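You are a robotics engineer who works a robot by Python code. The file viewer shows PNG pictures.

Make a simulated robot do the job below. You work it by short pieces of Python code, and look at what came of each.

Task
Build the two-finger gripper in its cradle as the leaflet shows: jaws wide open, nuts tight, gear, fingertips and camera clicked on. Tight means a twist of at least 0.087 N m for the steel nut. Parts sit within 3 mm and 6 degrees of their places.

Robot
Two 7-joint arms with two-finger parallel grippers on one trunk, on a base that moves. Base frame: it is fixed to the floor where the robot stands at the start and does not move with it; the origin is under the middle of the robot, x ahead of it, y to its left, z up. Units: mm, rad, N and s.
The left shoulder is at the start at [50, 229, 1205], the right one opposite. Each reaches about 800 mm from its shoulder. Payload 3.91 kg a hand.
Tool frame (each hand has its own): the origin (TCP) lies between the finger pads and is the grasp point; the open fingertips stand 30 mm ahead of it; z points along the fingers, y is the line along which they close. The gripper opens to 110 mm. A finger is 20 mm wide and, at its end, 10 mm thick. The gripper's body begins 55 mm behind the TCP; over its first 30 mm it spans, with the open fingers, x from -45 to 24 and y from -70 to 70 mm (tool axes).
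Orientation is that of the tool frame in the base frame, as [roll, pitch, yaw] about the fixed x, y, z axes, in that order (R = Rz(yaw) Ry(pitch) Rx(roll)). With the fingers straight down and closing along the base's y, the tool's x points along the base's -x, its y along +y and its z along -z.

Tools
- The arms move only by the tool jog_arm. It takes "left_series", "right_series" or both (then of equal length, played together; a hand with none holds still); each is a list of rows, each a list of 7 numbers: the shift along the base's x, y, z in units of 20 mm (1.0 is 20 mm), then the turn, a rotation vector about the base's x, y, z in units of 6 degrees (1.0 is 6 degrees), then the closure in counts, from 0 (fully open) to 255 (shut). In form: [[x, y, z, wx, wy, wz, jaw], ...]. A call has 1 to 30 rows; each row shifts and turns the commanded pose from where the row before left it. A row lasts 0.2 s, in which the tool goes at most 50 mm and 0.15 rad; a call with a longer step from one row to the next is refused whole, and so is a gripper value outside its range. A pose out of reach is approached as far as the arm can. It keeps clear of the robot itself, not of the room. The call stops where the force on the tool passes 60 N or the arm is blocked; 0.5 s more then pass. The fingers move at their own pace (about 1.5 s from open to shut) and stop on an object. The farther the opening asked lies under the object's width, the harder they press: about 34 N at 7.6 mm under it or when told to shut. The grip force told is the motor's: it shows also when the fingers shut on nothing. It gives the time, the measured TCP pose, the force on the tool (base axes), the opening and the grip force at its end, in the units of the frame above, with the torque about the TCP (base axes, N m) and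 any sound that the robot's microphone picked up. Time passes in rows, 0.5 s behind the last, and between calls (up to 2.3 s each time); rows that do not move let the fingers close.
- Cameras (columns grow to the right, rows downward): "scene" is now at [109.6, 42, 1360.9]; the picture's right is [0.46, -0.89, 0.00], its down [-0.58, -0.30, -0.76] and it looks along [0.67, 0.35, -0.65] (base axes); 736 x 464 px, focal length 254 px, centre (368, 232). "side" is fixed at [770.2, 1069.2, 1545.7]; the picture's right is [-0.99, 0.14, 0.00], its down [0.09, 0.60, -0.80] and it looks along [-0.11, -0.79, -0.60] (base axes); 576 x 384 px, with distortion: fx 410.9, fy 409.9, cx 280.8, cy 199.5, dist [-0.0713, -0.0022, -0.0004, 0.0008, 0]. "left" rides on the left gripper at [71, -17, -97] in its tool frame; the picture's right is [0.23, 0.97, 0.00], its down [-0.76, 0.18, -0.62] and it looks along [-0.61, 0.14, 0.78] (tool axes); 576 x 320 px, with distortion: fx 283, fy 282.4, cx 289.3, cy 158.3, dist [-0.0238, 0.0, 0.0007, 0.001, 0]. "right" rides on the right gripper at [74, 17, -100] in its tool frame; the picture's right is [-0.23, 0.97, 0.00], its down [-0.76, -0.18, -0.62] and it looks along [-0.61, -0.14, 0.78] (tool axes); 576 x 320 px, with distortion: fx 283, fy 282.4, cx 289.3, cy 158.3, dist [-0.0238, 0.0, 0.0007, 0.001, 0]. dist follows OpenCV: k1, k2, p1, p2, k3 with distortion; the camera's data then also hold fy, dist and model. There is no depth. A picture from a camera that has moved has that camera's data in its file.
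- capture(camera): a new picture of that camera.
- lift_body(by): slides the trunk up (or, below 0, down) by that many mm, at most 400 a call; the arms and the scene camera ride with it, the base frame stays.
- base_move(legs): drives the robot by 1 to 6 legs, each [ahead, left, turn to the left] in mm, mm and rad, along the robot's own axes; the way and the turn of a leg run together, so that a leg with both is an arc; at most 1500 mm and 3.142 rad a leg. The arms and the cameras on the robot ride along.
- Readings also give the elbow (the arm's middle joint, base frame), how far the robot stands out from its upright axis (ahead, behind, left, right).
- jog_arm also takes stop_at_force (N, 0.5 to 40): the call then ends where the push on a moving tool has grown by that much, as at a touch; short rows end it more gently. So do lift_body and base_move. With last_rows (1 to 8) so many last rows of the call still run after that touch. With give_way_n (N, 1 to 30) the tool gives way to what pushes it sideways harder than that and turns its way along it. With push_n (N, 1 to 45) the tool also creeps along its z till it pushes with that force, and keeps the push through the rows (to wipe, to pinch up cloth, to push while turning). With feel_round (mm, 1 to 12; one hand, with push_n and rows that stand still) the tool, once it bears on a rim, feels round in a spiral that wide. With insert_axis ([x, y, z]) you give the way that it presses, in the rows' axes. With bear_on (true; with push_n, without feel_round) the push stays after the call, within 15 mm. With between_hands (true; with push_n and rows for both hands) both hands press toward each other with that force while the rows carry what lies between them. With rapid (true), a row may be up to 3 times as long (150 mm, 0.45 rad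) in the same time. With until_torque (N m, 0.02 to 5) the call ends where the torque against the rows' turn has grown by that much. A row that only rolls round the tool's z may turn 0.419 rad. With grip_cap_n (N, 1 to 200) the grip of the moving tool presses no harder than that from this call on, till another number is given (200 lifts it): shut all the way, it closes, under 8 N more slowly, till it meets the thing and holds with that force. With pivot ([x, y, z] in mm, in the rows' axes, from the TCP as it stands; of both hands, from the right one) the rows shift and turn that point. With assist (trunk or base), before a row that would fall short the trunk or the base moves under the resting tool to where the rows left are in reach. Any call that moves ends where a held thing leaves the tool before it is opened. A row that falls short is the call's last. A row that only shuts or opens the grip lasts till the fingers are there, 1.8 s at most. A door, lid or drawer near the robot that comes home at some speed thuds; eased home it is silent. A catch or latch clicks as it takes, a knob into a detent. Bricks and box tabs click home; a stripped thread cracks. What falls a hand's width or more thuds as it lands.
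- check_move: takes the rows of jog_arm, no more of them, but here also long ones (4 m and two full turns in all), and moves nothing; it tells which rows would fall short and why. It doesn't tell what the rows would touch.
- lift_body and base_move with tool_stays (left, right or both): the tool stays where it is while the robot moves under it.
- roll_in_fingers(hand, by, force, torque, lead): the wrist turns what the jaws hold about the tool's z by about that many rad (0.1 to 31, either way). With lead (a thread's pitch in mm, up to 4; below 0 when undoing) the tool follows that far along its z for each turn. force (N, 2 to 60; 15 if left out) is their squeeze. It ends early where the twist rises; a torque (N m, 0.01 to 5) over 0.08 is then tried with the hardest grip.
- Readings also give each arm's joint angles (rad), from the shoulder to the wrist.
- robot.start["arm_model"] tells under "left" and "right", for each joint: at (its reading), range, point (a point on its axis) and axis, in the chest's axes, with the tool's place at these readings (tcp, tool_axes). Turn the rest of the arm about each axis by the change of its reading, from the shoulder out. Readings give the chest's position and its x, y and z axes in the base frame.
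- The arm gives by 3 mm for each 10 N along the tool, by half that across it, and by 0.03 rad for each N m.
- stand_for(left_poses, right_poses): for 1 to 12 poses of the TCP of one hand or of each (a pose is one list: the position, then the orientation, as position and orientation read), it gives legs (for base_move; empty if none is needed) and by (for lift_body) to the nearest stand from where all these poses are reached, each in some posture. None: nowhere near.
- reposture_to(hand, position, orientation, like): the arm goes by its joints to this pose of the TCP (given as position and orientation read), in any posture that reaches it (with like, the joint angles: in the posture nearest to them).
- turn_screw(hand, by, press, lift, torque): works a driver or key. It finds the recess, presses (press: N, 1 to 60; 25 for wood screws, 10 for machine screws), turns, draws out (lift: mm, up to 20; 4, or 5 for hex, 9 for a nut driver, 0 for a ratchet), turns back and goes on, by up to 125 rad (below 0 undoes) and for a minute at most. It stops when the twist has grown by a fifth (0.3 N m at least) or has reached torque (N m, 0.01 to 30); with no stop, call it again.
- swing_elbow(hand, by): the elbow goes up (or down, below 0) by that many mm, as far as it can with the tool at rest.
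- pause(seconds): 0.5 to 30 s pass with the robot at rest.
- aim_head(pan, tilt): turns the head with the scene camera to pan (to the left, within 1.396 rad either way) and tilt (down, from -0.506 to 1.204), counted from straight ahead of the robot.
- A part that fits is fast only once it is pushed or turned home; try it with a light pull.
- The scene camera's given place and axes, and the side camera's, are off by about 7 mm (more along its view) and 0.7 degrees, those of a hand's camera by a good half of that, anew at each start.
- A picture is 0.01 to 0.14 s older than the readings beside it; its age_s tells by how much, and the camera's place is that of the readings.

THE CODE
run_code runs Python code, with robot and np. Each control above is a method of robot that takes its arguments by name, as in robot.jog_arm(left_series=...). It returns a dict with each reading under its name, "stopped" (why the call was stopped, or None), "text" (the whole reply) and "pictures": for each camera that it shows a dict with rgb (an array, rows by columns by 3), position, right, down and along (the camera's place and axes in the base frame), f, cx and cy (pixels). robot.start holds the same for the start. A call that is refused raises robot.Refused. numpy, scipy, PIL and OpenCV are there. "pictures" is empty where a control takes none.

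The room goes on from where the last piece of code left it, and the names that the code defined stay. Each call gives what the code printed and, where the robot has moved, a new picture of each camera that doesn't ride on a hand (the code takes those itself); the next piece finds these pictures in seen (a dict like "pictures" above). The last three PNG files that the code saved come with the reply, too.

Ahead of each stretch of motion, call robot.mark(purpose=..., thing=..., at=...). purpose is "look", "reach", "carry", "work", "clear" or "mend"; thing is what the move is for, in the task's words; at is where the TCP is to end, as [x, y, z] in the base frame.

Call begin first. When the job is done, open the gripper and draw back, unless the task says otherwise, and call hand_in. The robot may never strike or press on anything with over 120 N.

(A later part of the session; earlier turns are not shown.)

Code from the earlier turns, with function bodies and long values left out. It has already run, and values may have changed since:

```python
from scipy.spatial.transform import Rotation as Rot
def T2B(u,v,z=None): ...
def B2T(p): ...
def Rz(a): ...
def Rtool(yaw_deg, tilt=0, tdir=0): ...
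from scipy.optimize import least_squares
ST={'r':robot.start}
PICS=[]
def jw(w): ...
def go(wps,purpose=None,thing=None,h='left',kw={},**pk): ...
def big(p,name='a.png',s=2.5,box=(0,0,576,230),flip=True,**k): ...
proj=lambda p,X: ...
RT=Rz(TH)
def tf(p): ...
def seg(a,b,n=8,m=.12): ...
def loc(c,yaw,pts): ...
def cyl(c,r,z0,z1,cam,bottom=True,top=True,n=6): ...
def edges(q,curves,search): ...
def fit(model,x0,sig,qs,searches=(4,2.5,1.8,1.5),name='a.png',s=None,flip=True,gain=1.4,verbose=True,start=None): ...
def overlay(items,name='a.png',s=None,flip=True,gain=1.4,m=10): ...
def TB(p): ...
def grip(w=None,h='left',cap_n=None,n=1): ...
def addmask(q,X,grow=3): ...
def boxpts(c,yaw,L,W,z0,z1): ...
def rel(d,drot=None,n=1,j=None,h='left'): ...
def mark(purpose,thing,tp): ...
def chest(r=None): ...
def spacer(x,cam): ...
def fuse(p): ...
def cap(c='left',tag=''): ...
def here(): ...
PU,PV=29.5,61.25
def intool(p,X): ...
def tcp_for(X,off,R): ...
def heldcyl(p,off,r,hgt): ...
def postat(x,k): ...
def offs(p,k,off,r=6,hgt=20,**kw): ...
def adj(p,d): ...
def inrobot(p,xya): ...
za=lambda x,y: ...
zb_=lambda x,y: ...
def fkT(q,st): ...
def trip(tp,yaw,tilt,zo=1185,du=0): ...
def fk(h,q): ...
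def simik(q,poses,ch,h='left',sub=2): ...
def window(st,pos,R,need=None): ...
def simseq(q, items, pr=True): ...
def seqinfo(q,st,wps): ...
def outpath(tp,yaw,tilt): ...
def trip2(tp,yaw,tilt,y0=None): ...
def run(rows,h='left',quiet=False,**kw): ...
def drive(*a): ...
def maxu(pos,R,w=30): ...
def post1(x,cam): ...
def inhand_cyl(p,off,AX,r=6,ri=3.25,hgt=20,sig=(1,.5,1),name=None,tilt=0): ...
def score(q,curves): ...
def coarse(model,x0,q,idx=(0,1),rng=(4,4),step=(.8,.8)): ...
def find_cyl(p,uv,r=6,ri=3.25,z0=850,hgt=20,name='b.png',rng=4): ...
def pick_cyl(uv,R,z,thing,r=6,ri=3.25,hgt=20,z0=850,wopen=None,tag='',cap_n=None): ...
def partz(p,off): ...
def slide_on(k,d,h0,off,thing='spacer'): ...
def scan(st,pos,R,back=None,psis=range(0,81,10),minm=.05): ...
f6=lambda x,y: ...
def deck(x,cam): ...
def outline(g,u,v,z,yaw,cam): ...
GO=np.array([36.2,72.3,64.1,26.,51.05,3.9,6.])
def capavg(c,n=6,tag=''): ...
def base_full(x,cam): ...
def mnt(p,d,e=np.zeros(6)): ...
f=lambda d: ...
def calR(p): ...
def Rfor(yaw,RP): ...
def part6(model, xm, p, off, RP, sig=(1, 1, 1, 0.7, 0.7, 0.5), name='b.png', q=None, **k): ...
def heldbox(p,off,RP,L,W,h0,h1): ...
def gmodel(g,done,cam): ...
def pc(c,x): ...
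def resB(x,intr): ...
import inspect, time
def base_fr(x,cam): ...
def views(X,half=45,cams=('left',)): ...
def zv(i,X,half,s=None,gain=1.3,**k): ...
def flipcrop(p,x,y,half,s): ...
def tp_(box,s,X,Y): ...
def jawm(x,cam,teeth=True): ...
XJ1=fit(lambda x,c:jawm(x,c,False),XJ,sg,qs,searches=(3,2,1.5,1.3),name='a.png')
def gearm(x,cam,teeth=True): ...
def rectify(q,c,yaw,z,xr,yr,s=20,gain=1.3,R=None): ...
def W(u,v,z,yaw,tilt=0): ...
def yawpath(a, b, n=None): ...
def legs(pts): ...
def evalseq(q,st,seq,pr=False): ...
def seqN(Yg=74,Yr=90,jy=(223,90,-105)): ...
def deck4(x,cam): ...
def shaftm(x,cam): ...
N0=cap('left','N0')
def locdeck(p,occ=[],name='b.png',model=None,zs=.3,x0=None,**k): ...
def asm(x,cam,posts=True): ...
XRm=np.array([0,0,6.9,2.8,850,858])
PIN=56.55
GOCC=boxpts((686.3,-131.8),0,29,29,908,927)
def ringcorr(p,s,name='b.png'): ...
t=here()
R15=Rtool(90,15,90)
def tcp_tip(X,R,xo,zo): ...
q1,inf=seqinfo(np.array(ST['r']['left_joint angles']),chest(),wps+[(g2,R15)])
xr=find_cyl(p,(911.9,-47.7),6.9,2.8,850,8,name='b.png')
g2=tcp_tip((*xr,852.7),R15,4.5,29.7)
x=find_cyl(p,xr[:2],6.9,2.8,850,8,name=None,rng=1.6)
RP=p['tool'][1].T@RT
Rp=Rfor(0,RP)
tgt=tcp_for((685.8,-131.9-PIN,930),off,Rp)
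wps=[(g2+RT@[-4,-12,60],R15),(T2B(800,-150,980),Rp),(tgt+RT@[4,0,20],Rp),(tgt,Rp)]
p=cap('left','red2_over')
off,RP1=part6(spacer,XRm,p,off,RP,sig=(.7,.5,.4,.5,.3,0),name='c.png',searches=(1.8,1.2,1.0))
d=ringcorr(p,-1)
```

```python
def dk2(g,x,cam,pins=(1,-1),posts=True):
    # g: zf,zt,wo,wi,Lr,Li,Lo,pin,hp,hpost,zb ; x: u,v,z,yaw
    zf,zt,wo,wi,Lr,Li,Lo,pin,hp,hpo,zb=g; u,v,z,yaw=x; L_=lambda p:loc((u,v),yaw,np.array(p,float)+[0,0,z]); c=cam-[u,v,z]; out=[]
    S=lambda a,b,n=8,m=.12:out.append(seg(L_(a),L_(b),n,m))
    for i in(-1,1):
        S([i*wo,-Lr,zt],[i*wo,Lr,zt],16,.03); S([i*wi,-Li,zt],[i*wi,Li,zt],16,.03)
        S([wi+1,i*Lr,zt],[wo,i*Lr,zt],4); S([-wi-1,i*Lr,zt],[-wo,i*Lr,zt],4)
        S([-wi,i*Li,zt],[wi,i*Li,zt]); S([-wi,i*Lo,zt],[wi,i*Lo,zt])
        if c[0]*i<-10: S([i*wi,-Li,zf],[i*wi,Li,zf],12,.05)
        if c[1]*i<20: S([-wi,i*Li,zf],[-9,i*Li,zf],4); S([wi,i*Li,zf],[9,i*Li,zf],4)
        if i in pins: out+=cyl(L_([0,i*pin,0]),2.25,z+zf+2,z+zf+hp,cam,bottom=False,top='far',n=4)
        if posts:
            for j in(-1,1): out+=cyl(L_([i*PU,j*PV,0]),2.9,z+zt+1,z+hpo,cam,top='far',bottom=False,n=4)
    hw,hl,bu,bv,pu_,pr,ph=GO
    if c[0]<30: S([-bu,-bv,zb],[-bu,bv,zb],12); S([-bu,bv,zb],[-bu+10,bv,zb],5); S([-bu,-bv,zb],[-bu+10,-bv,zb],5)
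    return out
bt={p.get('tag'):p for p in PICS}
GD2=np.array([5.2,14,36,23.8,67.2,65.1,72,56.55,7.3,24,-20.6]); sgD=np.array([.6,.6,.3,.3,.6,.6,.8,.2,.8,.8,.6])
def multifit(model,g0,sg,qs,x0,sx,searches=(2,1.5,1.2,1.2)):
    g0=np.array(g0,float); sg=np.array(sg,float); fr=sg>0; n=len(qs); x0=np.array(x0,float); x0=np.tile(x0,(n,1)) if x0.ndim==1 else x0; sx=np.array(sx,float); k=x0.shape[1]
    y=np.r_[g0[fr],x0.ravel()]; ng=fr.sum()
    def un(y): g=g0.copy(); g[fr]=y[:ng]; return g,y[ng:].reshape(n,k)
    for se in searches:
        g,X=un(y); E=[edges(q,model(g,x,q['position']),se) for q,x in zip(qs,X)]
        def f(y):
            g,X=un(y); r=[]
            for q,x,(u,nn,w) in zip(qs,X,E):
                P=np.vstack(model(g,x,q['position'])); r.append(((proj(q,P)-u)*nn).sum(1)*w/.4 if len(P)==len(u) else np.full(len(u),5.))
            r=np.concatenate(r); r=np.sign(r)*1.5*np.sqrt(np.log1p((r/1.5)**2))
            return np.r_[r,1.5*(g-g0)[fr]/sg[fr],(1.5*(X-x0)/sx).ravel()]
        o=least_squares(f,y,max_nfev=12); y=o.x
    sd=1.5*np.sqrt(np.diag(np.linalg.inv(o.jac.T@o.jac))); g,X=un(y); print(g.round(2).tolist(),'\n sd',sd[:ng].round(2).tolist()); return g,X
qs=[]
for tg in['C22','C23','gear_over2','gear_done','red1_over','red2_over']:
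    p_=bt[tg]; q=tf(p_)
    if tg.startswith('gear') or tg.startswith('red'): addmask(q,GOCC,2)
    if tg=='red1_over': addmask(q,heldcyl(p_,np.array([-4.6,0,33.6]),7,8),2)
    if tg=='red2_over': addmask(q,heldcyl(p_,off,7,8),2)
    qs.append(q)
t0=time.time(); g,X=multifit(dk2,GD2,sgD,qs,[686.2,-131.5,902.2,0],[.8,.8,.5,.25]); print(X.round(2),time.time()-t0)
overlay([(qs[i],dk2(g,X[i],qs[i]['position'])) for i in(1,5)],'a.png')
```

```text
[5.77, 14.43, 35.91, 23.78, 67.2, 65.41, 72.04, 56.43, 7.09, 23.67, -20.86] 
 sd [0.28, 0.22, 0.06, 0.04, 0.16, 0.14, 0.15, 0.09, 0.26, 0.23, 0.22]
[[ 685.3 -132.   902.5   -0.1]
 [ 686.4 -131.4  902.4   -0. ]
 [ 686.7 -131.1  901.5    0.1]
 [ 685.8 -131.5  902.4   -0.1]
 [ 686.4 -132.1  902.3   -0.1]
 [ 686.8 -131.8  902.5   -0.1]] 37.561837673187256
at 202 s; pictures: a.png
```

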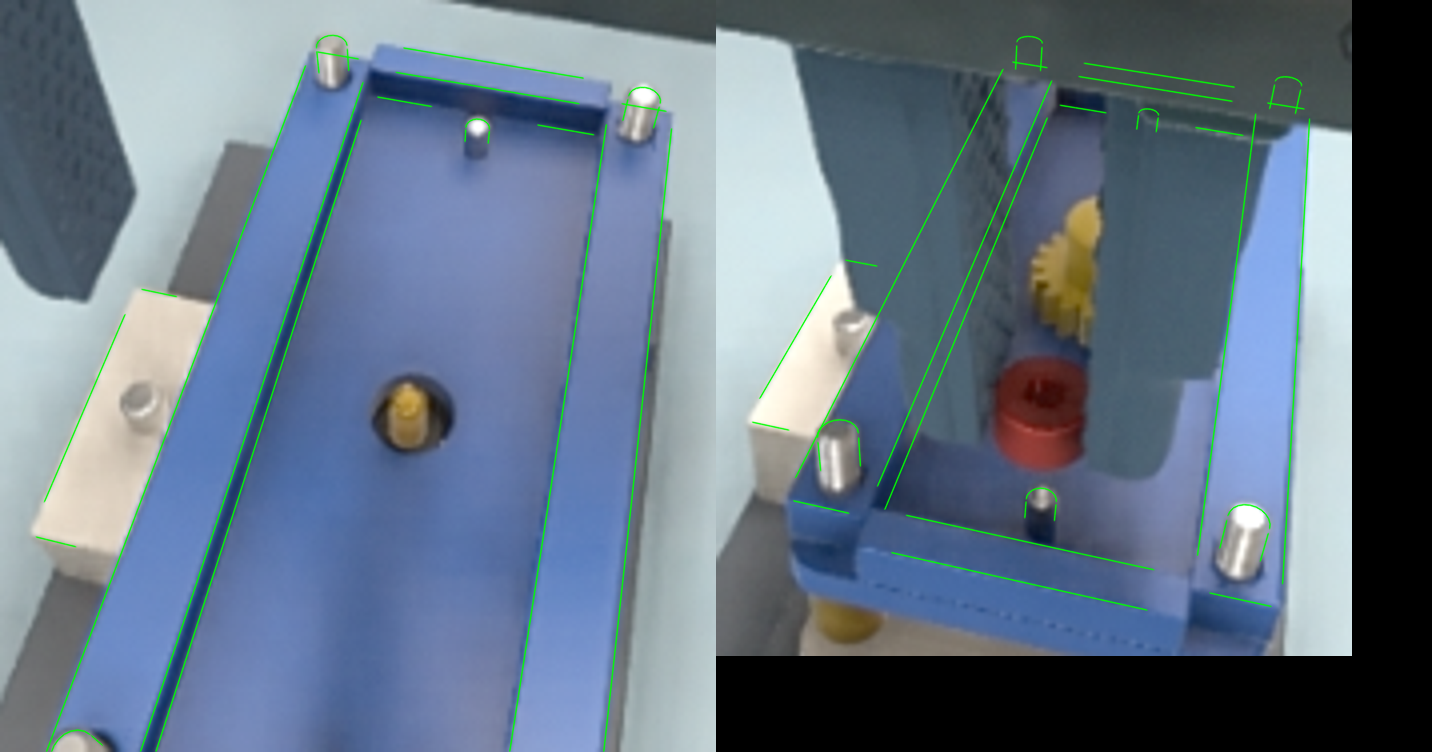

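```python
GD2=g.copy(); PIN=56.45
asm2=lambda x,c:dk2(GD2,x,c)
def ringcorr(p,s,name='b.png'):
    xD=locdeck(p,[heldcyl(p,off,7,8),GOCC],model=asm2,name=name,x0=[686.3,-131.6,902.3,0]); c=partz(p,off); d=loc(xD[:2],xD[3],[0,s*PIN,0])[:2]-c[:2]; print('corr',d,'bottom',c,'above floor',round(c[2]-xD[2]-5.5,2)); return d
d=np.array([.6,.3]); t=here(); mark('carry','red ring',(t[0]+d[0],t[1]+d[1],t[2]-23))
run(rel((d[0],d[1],-12),n=2))
p=cap('left','red2_over2'); d=ringcorr(p,-1,'a.png'); h=partz(p,off)[2]-907.3
r=run(rel((d[0],d[1],-1))+rel((0,0,-(h-1)),n=7),stop_at_force=5,give_way_n=2)
p=cap('left','red2_on'); d=ringcorr(p,-1); _=part6(spacer,XRm,p,off,RP,sig=(.7,.5,.4,.3,.3,0),name='c.png',searches=(1.8,1.2,1.0))
```

```text
t=202.3 stop=None T=[ 686.6 -192.7  953. ] F=[0.2, -0.1, 0.1] M=[0.0, -0.01, 0.01] w=12.7 g=34.1 q=[1.107, 0.867, -1.318, 1.595, -1.866, 1.733, -0.003] elbT=[ 668.9   55.2 1169.8] chest=[172.0, -12.8, 1261.7]
  >> left joints allow a turn about the tool's z of: [2.967, -3.142]
  >> stops so far: 1
   read-cmd [0.77, -0.23, 1.68]
fit [686.29, -131.07, 902.39, -0.08] 
  sd [0.22, 0.25, 0.28, 0.22] med px 0.2
corr [-0.2  0.7] bottom [ 686.4 -188.2  918.7] above floor 10.84
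t=204.2 stop=None T=[ 686.5 -193.3  941.3] F=[0.1, 0.5, 0.4] M=[-0.02, 0.01, -0.03] w=12.7 g=33.8 q=[1.091, 0.862, -1.325, 1.581, -1.88, 1.71, -0.007] elbT=[ 667.2   52.6 1165.5] chest=[171.9, -12.8, 1261.8]
  >> left joints allow a turn about the tool's z of: [2.967, -3.142]
  >> stops so far: 1
fit [686.19, -132.28, 902.51, -0.23] 
  sd [0.32, 0.45, 0.51, 0.31] med px 0.35
corr [-0.4 -0.4] bottom [ 686.3 -188.4  907.9] above floor -0.11
held part moved [-0.28, -0.27, -0.07] [0.03, 0.0, 0.0] -> at [686.04, -188.64, 907.82] tilt/yaw [0.22, -0.05, -0.18]
at 204 s; pictures: scene, side, a.png, b.png, c.png
```

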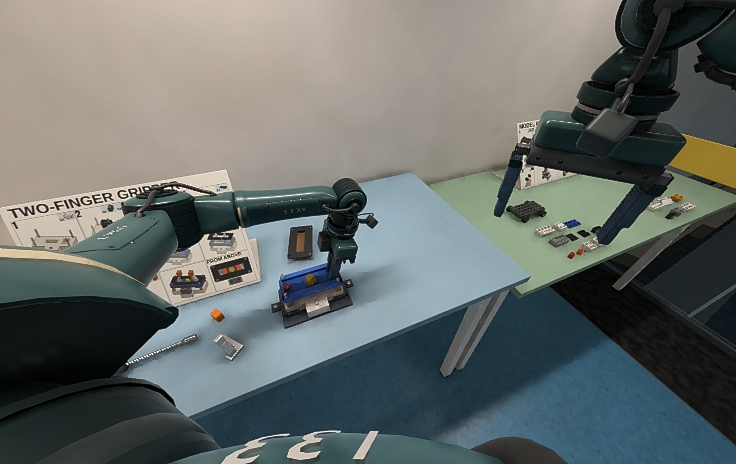

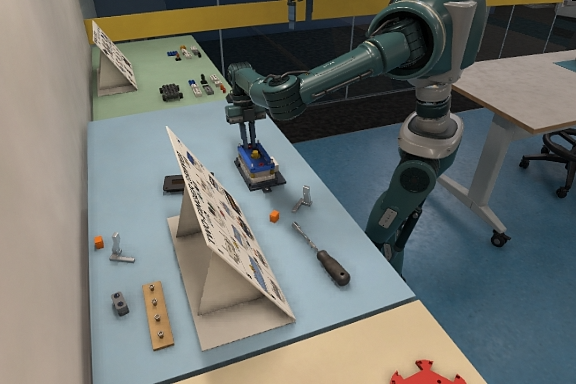

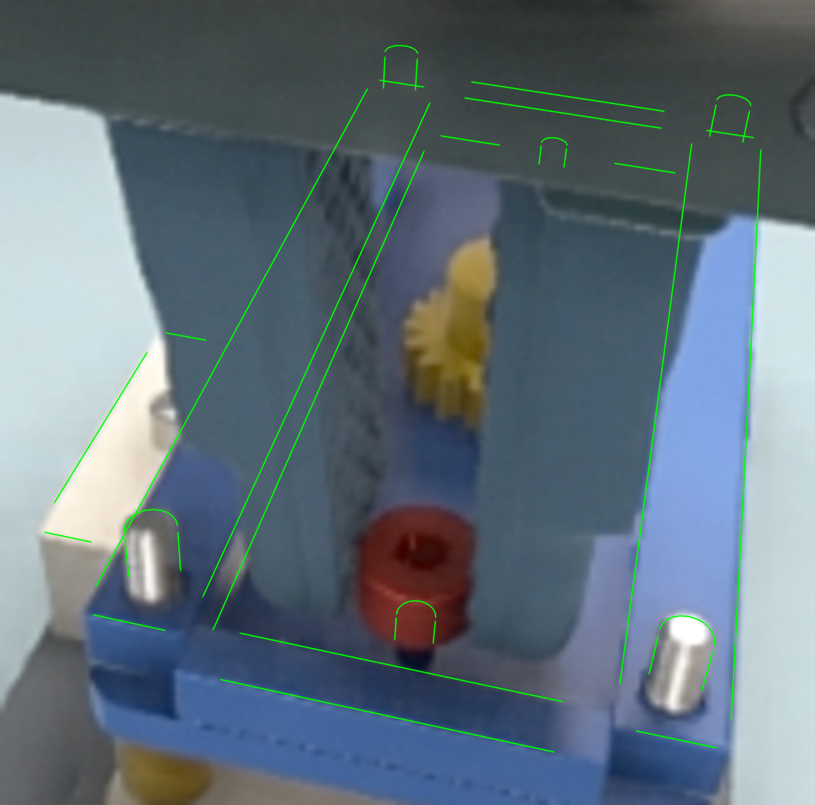

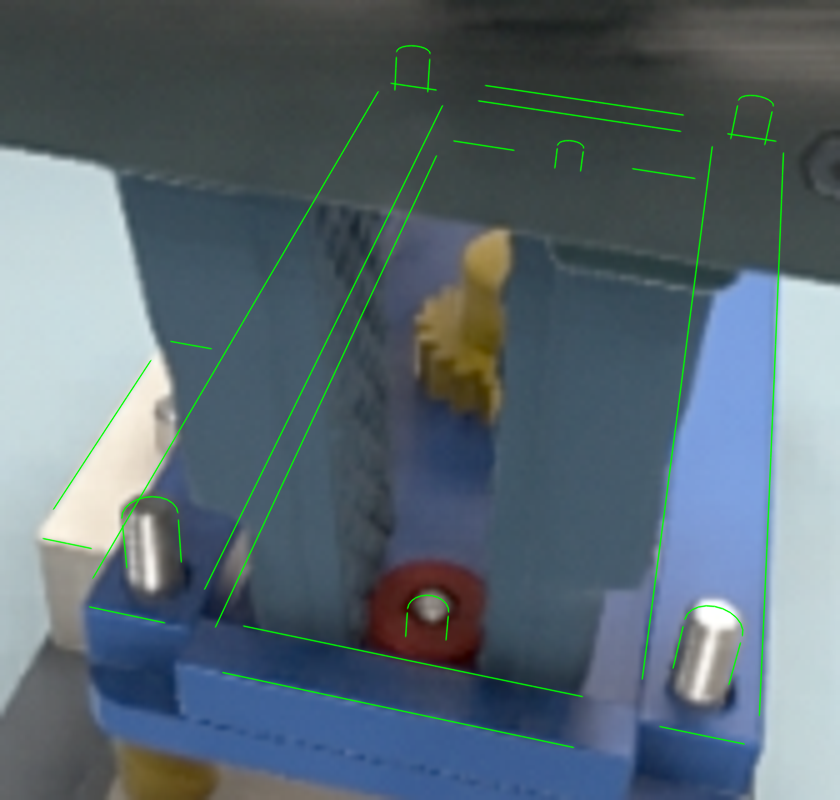

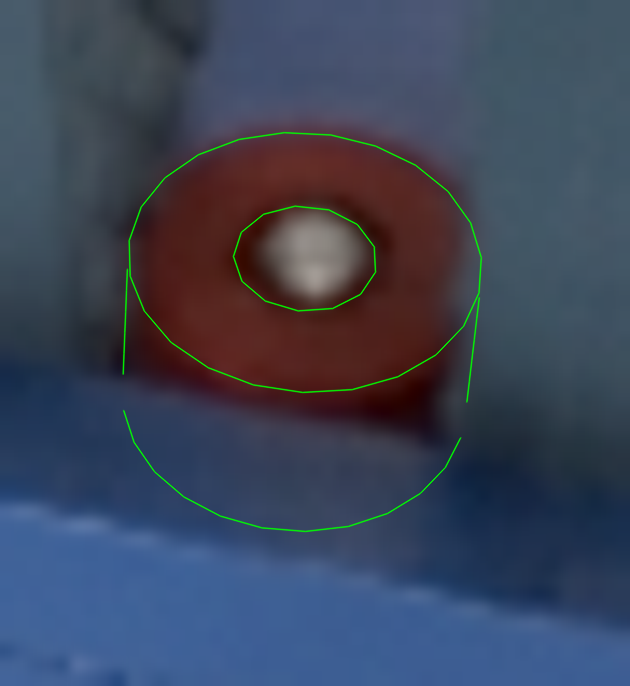

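```python
XJ1[7]=59.6; XJ1[8]=9.2; XJ1[9]=11.7; XJ1[19]=2.85; XJ1[20]=4.37
t=here(); Rj=Rtool(133.0)
wps=[(T2B(t[0],t[1]-3,978),R15),(T2B(660,-60,982),Rtool(112,5,112)),(T2B(613,66,975),Rj,jw(24)),(T2B(611,71,954),Rj)]
q1,inf=seqinfo(np.array(ST['r']['left_joint angles']),chest(),wps+[(T2B(611,71,930),Rj)]); print(inf)
print(seqinfo(q1,chest(),[W(611,71,1020,133),W(686,-158,1020,180),W(686,-158,987,180)])[1])
mark('clear','red ring',t); grip(20)
go(wps,'reach','jaw',vmax=36,blend=18)
p=cap('left','jaw1_hover'); J1H=p; big(p,'a.png',2.5,(0,0,576,320))
sgJ=np.zeros(21); sgJ[:3]=[1.5,1.5,1]
xj=fit(jawm,XJ1,sgJ,[tf(p)],searches=(2.5,1.5,1.2),name='b.png')
```

```text
m(0.14, 4) e0 psi56 fore207 up211 oth131 dq0.17 [0.8, 1.9, -1.5]
m(0.08, 4) e0 psi98 fore220 up225 oth153 dq0.20 [1.0, 1.1, -1.1]
t=204.8 stop=None T=[ 687.  -192.9  941. ] F=[-0.2, 0.0, 0.9] M=[0.02, -0.02, 0.0] w=19.9 g=0.0 q=[1.089, 0.862, -1.326, 1.58, -1.881, 1.707, -0.009] elbT=[ 667.2   52.6 1165.5] chest=[171.9, -12.7, 1261.7]
  >> left joints allow a turn about the tool's z of: [2.967, -3.142]
  >> stops so far: 1
   read-cmd [0.64, 0.56, -0.34]
t=207.8 stop=None T=[610.9  70.6 951.5] F=[0.5, -0.5, -0.3] M=[0.03, 0.0, -0.01] w=23.8 g=0.0 q=[0.798, 1.944, -1.506, 2.361, -1.883, 0.913, 0.579] elbT=[ 556.8  299.9 1327.9] chest=[171.7, -13.2, 1263.3]
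  >> left joints allow a turn about the tool's z of: [3.665, -2.443]
  >> stops so far: 1
   read-cmd [0.52, 0.16, -2.84]
   err [-0.12, -0.4, -2.5] [-0.35, 0.16, 0.07]
fit [611.91, 40.51, 42.97, 850.0, 7.6, 15.87, 34.83, 59.6, 9.2, 11.7, 15.52, 31.55, 3.0, 13.47, 18.97, 15.68, 24.31, 48.01, 64.79, 2.85, 4.37] 
  sd [0.24, 0.13, 0.39, 0.0, 0.0, 0.0, 0.0, 0.0, 0.0, 0.0, 0.0, 0.0, 0.0, 0.0, 0.0, 0.0, 0.0, 0.0, 0.0, 0.0, 0.0] med px 0.42
at 208 s; pictures: scene, side, a.png, b.png
```

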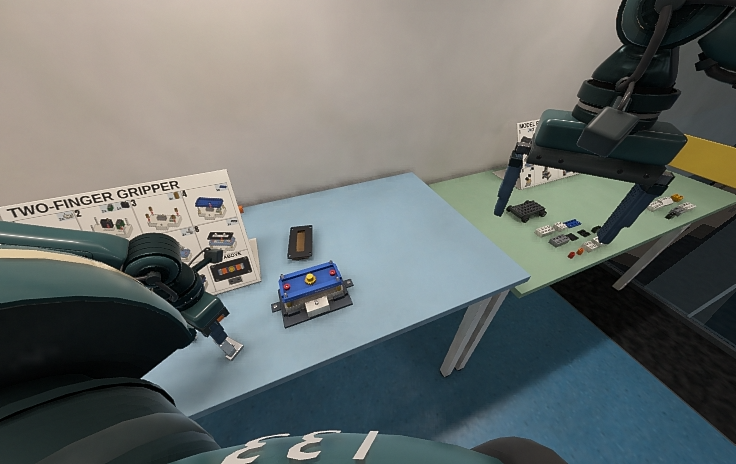

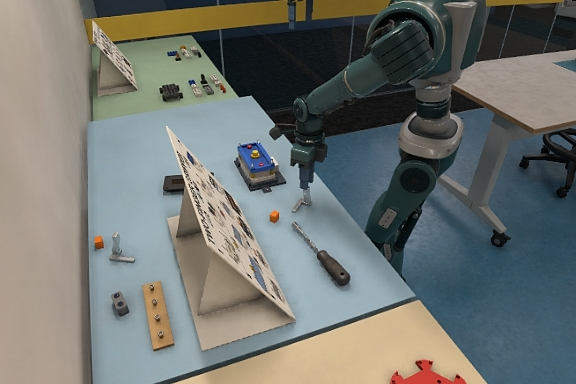

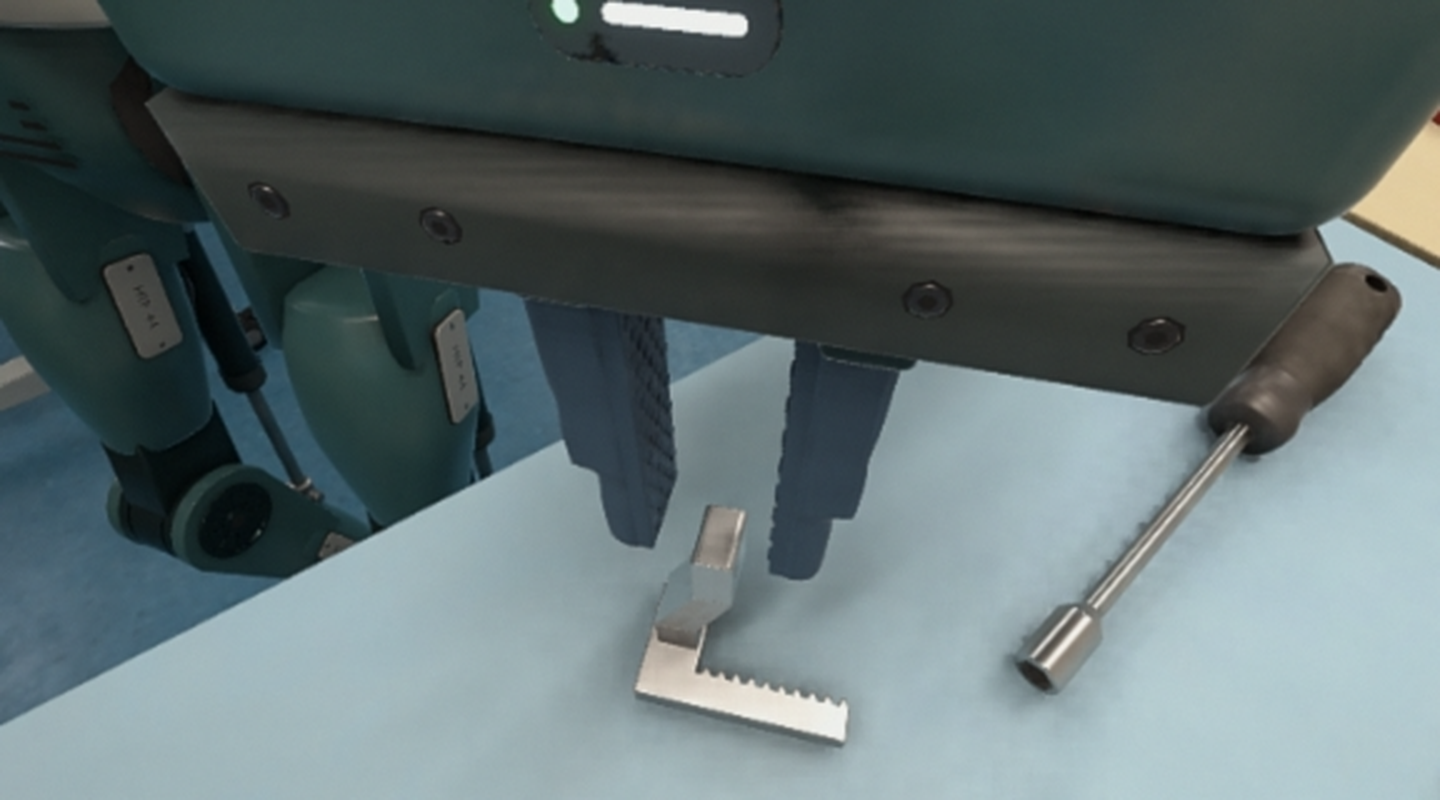

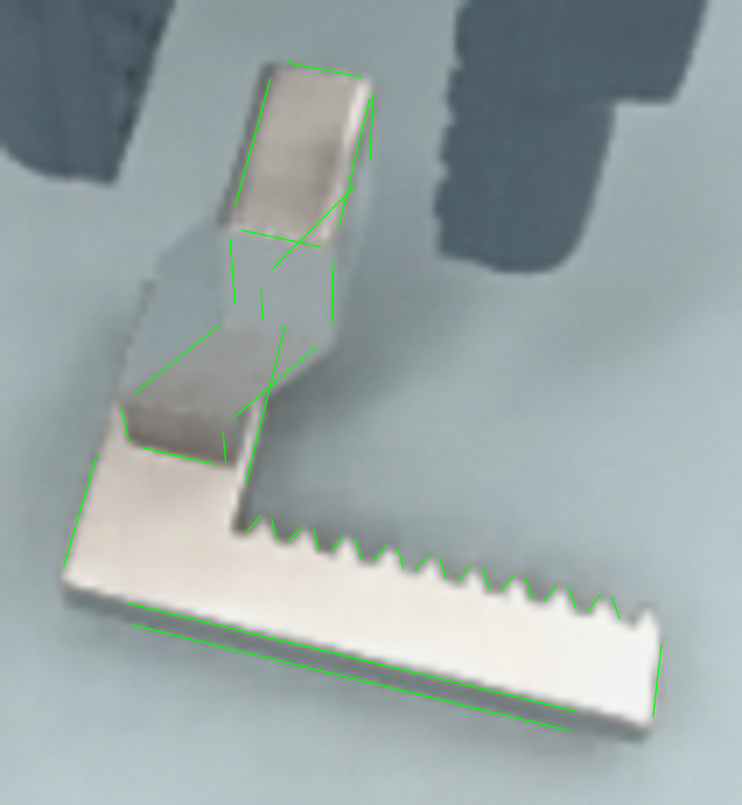

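```python
def jw2(g,x,cam,teeth=True):
    hp,Lf,Wf,Lr,wr,wt,y0,y1,a0,a1,z1,b0,b1,z2,zt,ph,pit=g; u,v,z0,yaw=x
    L_=lambda p:loc((u,v),yaw,np.array(p,float)+[0,0,z0]); c=Rz(np.radians(-yaw))@(cam-[u,v,z0]); out=[]
    def hid(P):
        t=(np.linspace(P[2]+1.5,63.5,30)-P[2])/(c[2]-P[2]); X=P+(c-P)*t[:,None]
        lo=np.interp(X[:,2],[19,48],[3,15.7]); hi=np.interp(X[:,2],[19,48],[14,24.3])
        return ((X[:,0]>lo+.4)&(X[:,0]<hi-.4)&(X[:,1]>15.9)&(X[:,1]<31.1)&(X[:,2]>7)).any()
    def S(a,b,n=8,m=.1):
        a=np.array(a,float); b=np.array(b,float); key=(tuple((c/12).round()),len(KEY)); KEY.append(0)
        if key not in JV: JV[key]=not any(hid(a+(b-a)*f) for f in(.1,.5,.9))
        if JV[key]: out.append(seg(L_(a),L_(b),n,m))
    KEY=[]
    for k in range(4): S([Lr*k/4,0,hp],[Lr*(k+1)/4,0,hp],5)
    S([0,0,hp],[0,13,hp],6); S([0,13,hp],[0,Wf,hp],6); S([Lr,0,hp],[Lr,wr,hp],5); S([Lf,wr+1,hp],[Lf,18,hp],5); S([Lf,18,hp],[Lf,Wf,hp],5); S([0,Wf,hp],[Lf,Wf,hp],6)
    if c[1]<-20: S([0,0,0],[Lr,0,0],10); 
    if c[0]<-20: S([0,0,0],[0,Wf,0],8)
    if c[0]>Lr+20: S([Lr,0,0],[Lr,wr,0],4)
    if c[1]>Wf+20: S([0,Wf,0],[Lf,Wf,0],6)
    for a,b in(([b0,y0],[b1,y0]),([b1,y0],[b1,y1]),([b1,y1],[b0,y1]),([b0,y1],[b0,y0])): out.append(seg(L_([*a,zt]),L_([*b,zt]),6))
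    for y,vis in((y0,c[1]<5),(y1,c[1]>40)):
        if vis: S([a0,y,hp],[a1,y,hp],5)
    if teeth:
        for k in range(10):
            xc=Lf+ph+k*pit; S([xc-pit*.36,wr,hp],[xc-pit*.08,wt,hp],2,.25); S([xc+pit*.36,wr,hp],[xc+pit*.08,wt,hp],2,.25)
    return out
JV={}
GJ=np.array([7.6,15.9,34.9,59.6,9.2,11.7,15.5,31.5,3,14,19,15.6,24.4,48,64.5,2.85,4.37]); sgJ2=np.array([.4,.4,.5,.6,.3,.3,.5,.5,.5,.5,0,.5,.5,0,.7,.4,.04])
qs=[tf(J1H),tf(N0),tf(PICS[23]),tf(PICS[19])]
t0=time.time(); g,X=multifit(jw2,GJ,sgJ2,qs,[612,40.5,850,43],[.8,.8,.4,.4],searches=(1.6,1.2,1.0)); print(X.round(2),time.time()-t0)
overlay([(qs[i],jw2(g,X[i],qs[i]['position'])) for i in range(4)],'a.png')
```

```text
[7.7, 15.66, 34.9, 59.12, 8.86, 10.93, 15.42, 31.27, 3.0, 14.0, 19.0, 15.67, 23.94, 48.0, 65.06, 2.94, 4.35] 
 sd [0.16, 0.11, 0.5, 0.13, 0.15, 0.15, 0.14, 0.2, 0.5, 0.5, 0.11, 0.11, 0.21, 0.11, 0.01]
[[611.9  40.8 849.6  42.9]
 [612.8  41.4 850.1  42.9]
 [612.6  40.5 850.3  42.7]
 [612.2  40.4 849.7  42.8]] 8.774474859237671
at 208 s; pictures: a.png
```

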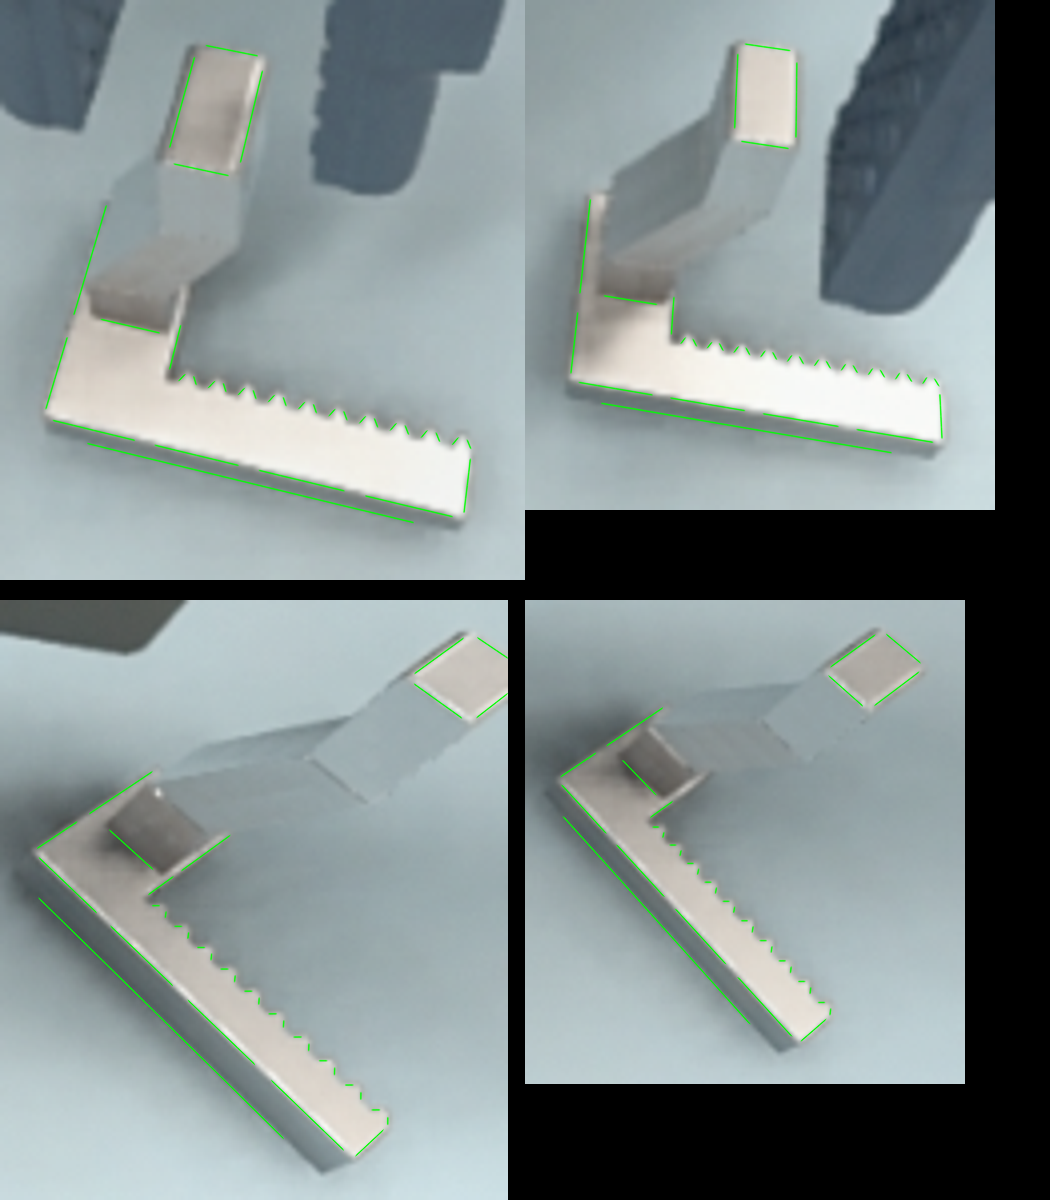

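```python
GJ=g.copy(); jawp=lambda x,c:jw2(GJ,x,c); xj=X[0].copy()
c=loc(xj[:2],xj[3],[19.5,23.35,0]); Rj=Rtool(xj[3]+90)
go([(T2B(c[0],c[1],931),Rj,jw(18))],'reach','jaw',vmax=12,kw=dict(stop_at_force=6))
p=cap('left','jaw1_pre'); x=fit(jawp,[*xj[:2],850,xj[3]],[1.5,1.5,.3,.6],[tf(p)],searches=(2.5,1.5,1.2),name=None); o=intool(p,loc(x[:2],x[3],[19.5,23.35,915])); print('finger top in tool',o)
if abs(o[1])>1.0: run(rel(RT.T@Rj[:,1]*o[1],j=jw(15)),quiet=True)
grip()
p=cap('left','jaw1_held'); x=fit(jawp,[*x[:2],850,x[3]],[1.5,1.5,.3,1],[tf(p)],searches=(2.5,1.5,1.2),name='b.png')
off=intool(p,x[:3]); RP=p['tool'][1].T@RT@Rz(np.radians(x[3])); XJm=np.array([0,0,850,0.]); print(off)
big(p,'a.png',2.5,(0,0,576,320))
```

```text
t=209.1 stop=None T=[610.6  71.5 931.1] F=[0.5, 0.2, -1.4] M=[0.02, 0.0, 0.0] w=18.8 g=0.1 q=[0.773, 1.888, -1.545, 2.33, -1.958, 0.885, 0.634] elbT=[ 562.9  291.8 1317.2] chest=[171.8, -13.2, 1263.3]
  >> left joints allow a turn about the tool's z of: [3.665, -2.443]
  >> stops so far: 1
   read-cmd [0.77, 1.1, -2.29]
   err [0.32, 0.31, 0.1] [0.09, 0.08, 0.18]
fit [611.54, 41.92, 848.93, 42.96] 
  sd [0.23, 0.16, 0.64, 0.28] med px 0.25
finger top in tool [-0.4  0.4 15.7]
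t=209.6 stop=None T=[610.5  71.6 931.2] F=[0.2, -0.2, 0.0] M=[0.01, -0.03, -0.02] w=9.0 g=34.3 q=[0.773, 1.888, -1.545, 2.33, -1.958, 0.885, 0.634] elbT=[ 562.9  291.8 1317.2] chest=[171.7, -13.2, 1263.3]
  >> left joints allow a turn about the tool's z of: [3.665, -2.443]
  >> stops so far: 1
   read-cmd [0.7, 1.22, -2.19]
fit [611.99, 42.08, 849.42, 42.9] 
  sd [0.25, 0.21, 0.78, 0.34] med px 0.29
[23.3 19.6 81.3]
at 210 s; pictures: scene, side, b.png, a.png
```

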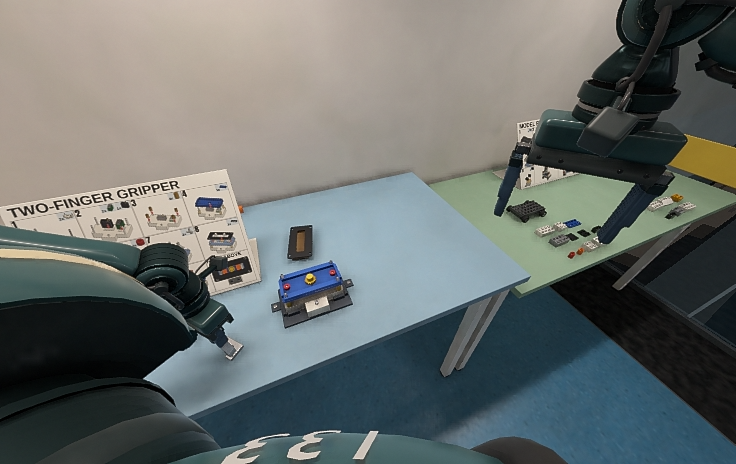

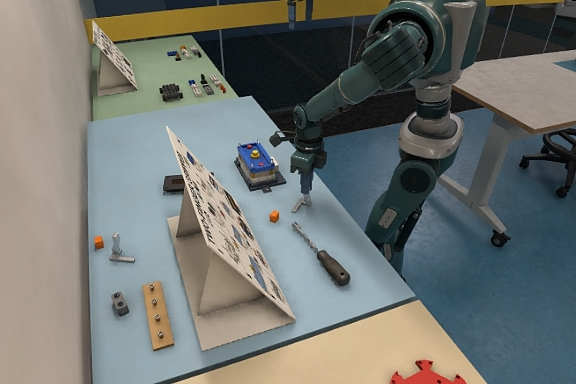

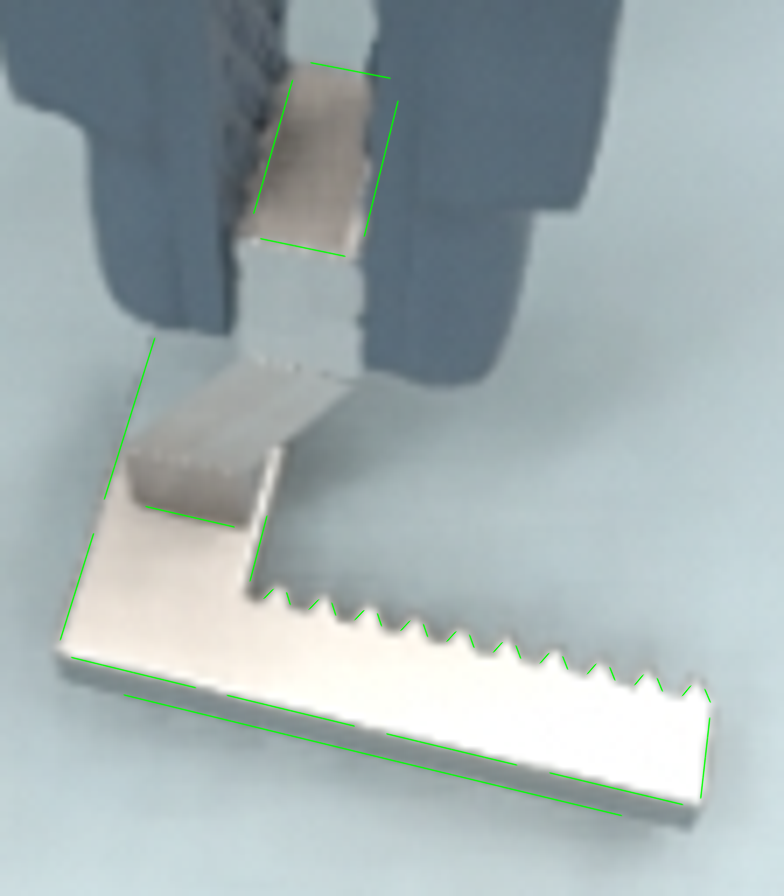

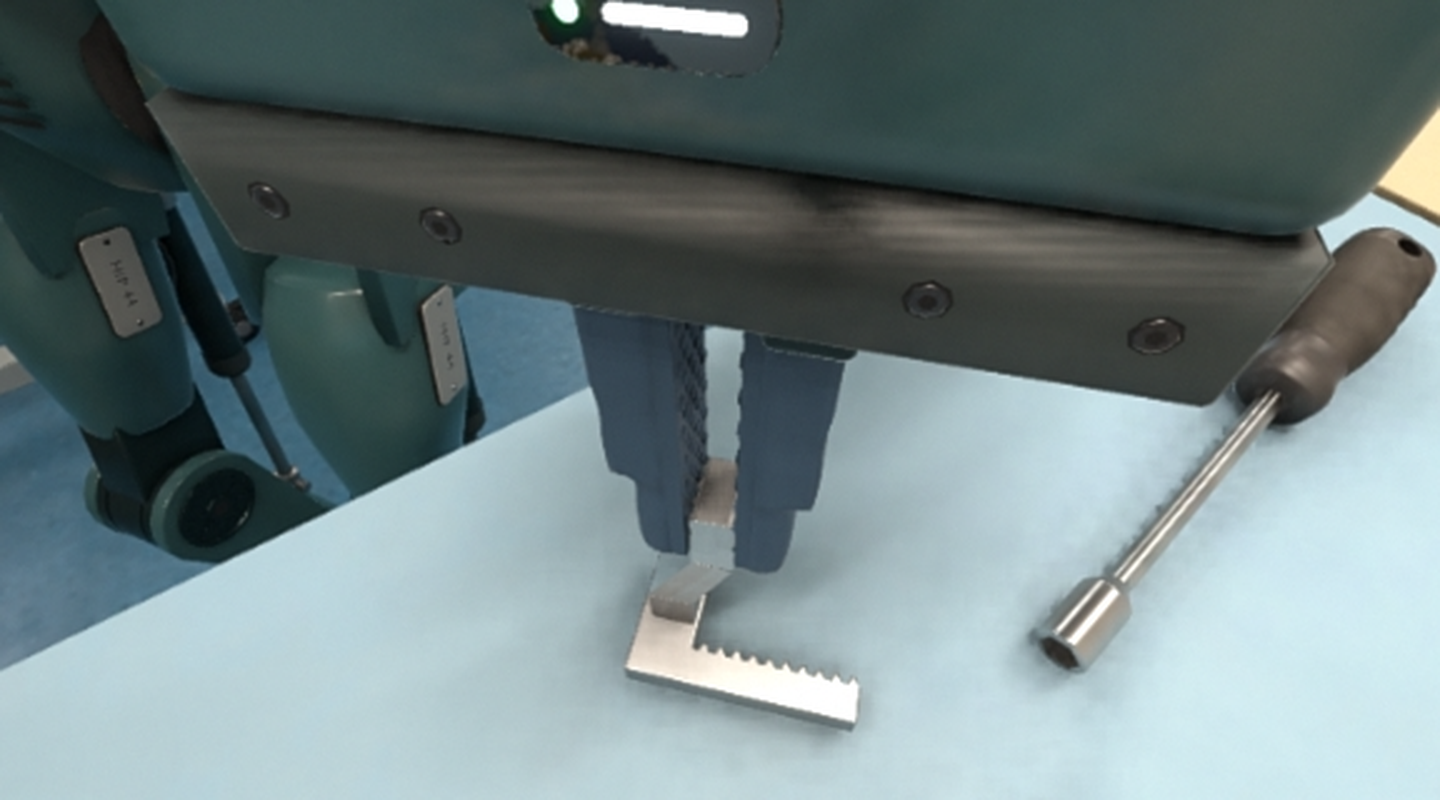

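```python
Rp=Rfor(90,RP); print(np.degrees(Rot.from_matrix(Rp@Rtool(180).T).as_rotvec()))
tgt=tcp_for((686.3+23.35,-131.7-46.1,923),off,Rp); t=here()
wps=[(T2B(t[0]+4,t[1]-4,985),Rj),(T2B(660,-30,1028),Rtool(156)),(tgt+[0,0,22],Rp),(tgt,Rp)]
print(seqinfo(np.array(ST['r']['left_joint angles']),chest(),wps)[1])
go(wps,'carry','jaw',vmax=30,blend=18)
p=cap('left','jaw1_over'); big(p,'a.png',2.5,(0,0,576,320))
o1,RP1=part6(jawp,XJm,p,off,RP,sig=(1,1,.4,.7,.7,.5),name='c.png',searches=(2.5,1.5,1.2))
def jawocc(p,off,RP):
    t,R=p['tool']; f=lambda B:B2T(t+(off+np.array(B)@RP.T)@R.T)
    return [f(boxpts((29.8,5.8),0,59.6,11.7,0,7.7)),f(boxpts((8,17.5),0,16,35,0,7.7)),f(np.vstack([boxpts((8.5,23.4),0,11,16,7,19),boxpts((19.6,23.4),0,10,16,48,49)])),f(boxpts((19.6,23.4),0,10,16,48,65))]
def rocc(s): return boxpts((686.3,-131.7+s*PIN),0,13,13,908,916)
asm3=lambda x,c:dk2(GD2,x,c,pins=())
xD=locdeck(p,jawocc(p,o1,RP1)+[GOCC,rocc(1),rocc(-1)],model=asm3,x0=[686.3,-131.6,902.3,0])
```

```text
[-0.   0.1  0.3]
m(0.13, 4) e0 psi98 fore226 up229 oth153 dq0.16 [1.0, 1.2, -1.1]
t=212.6 stop=None T=[ 686.6 -159.3 1005.3] F=[0.0, -0.1, -1.1] M=[0.01, -0.01, -0.02] w=9.0 g=34.0 q=[1.035, 1.15, -1.131, 1.894, -1.785, 1.588, 1.566] elbT=[ 665.9  139.  1195.1] chest=[171.8, -13.2, 1262.8]
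  >> left joints allow a turn about the tool's z of: [4.538, -1.396]
  >> stops so far: 1
   read-cmd [0.81, 0.97, -1.67]
   err [0.15, -0.99, 0.97] [0.28, 0.15, 0.01]
held part moved [0.01, -0.04, -0.16] [-0.08, 0.03, 0.36] -> at [709.76, -178.07, 923.87] tilt/yaw [0.25, -0.07, 90.41]
fit [686.62, -131.78, 901.4, 0.1] 
  sd [0.15, 0.1, 0.28, 0.12] med px 0.27
at 213 s; pictures: scene, side, a.png, c.png, b.png
```

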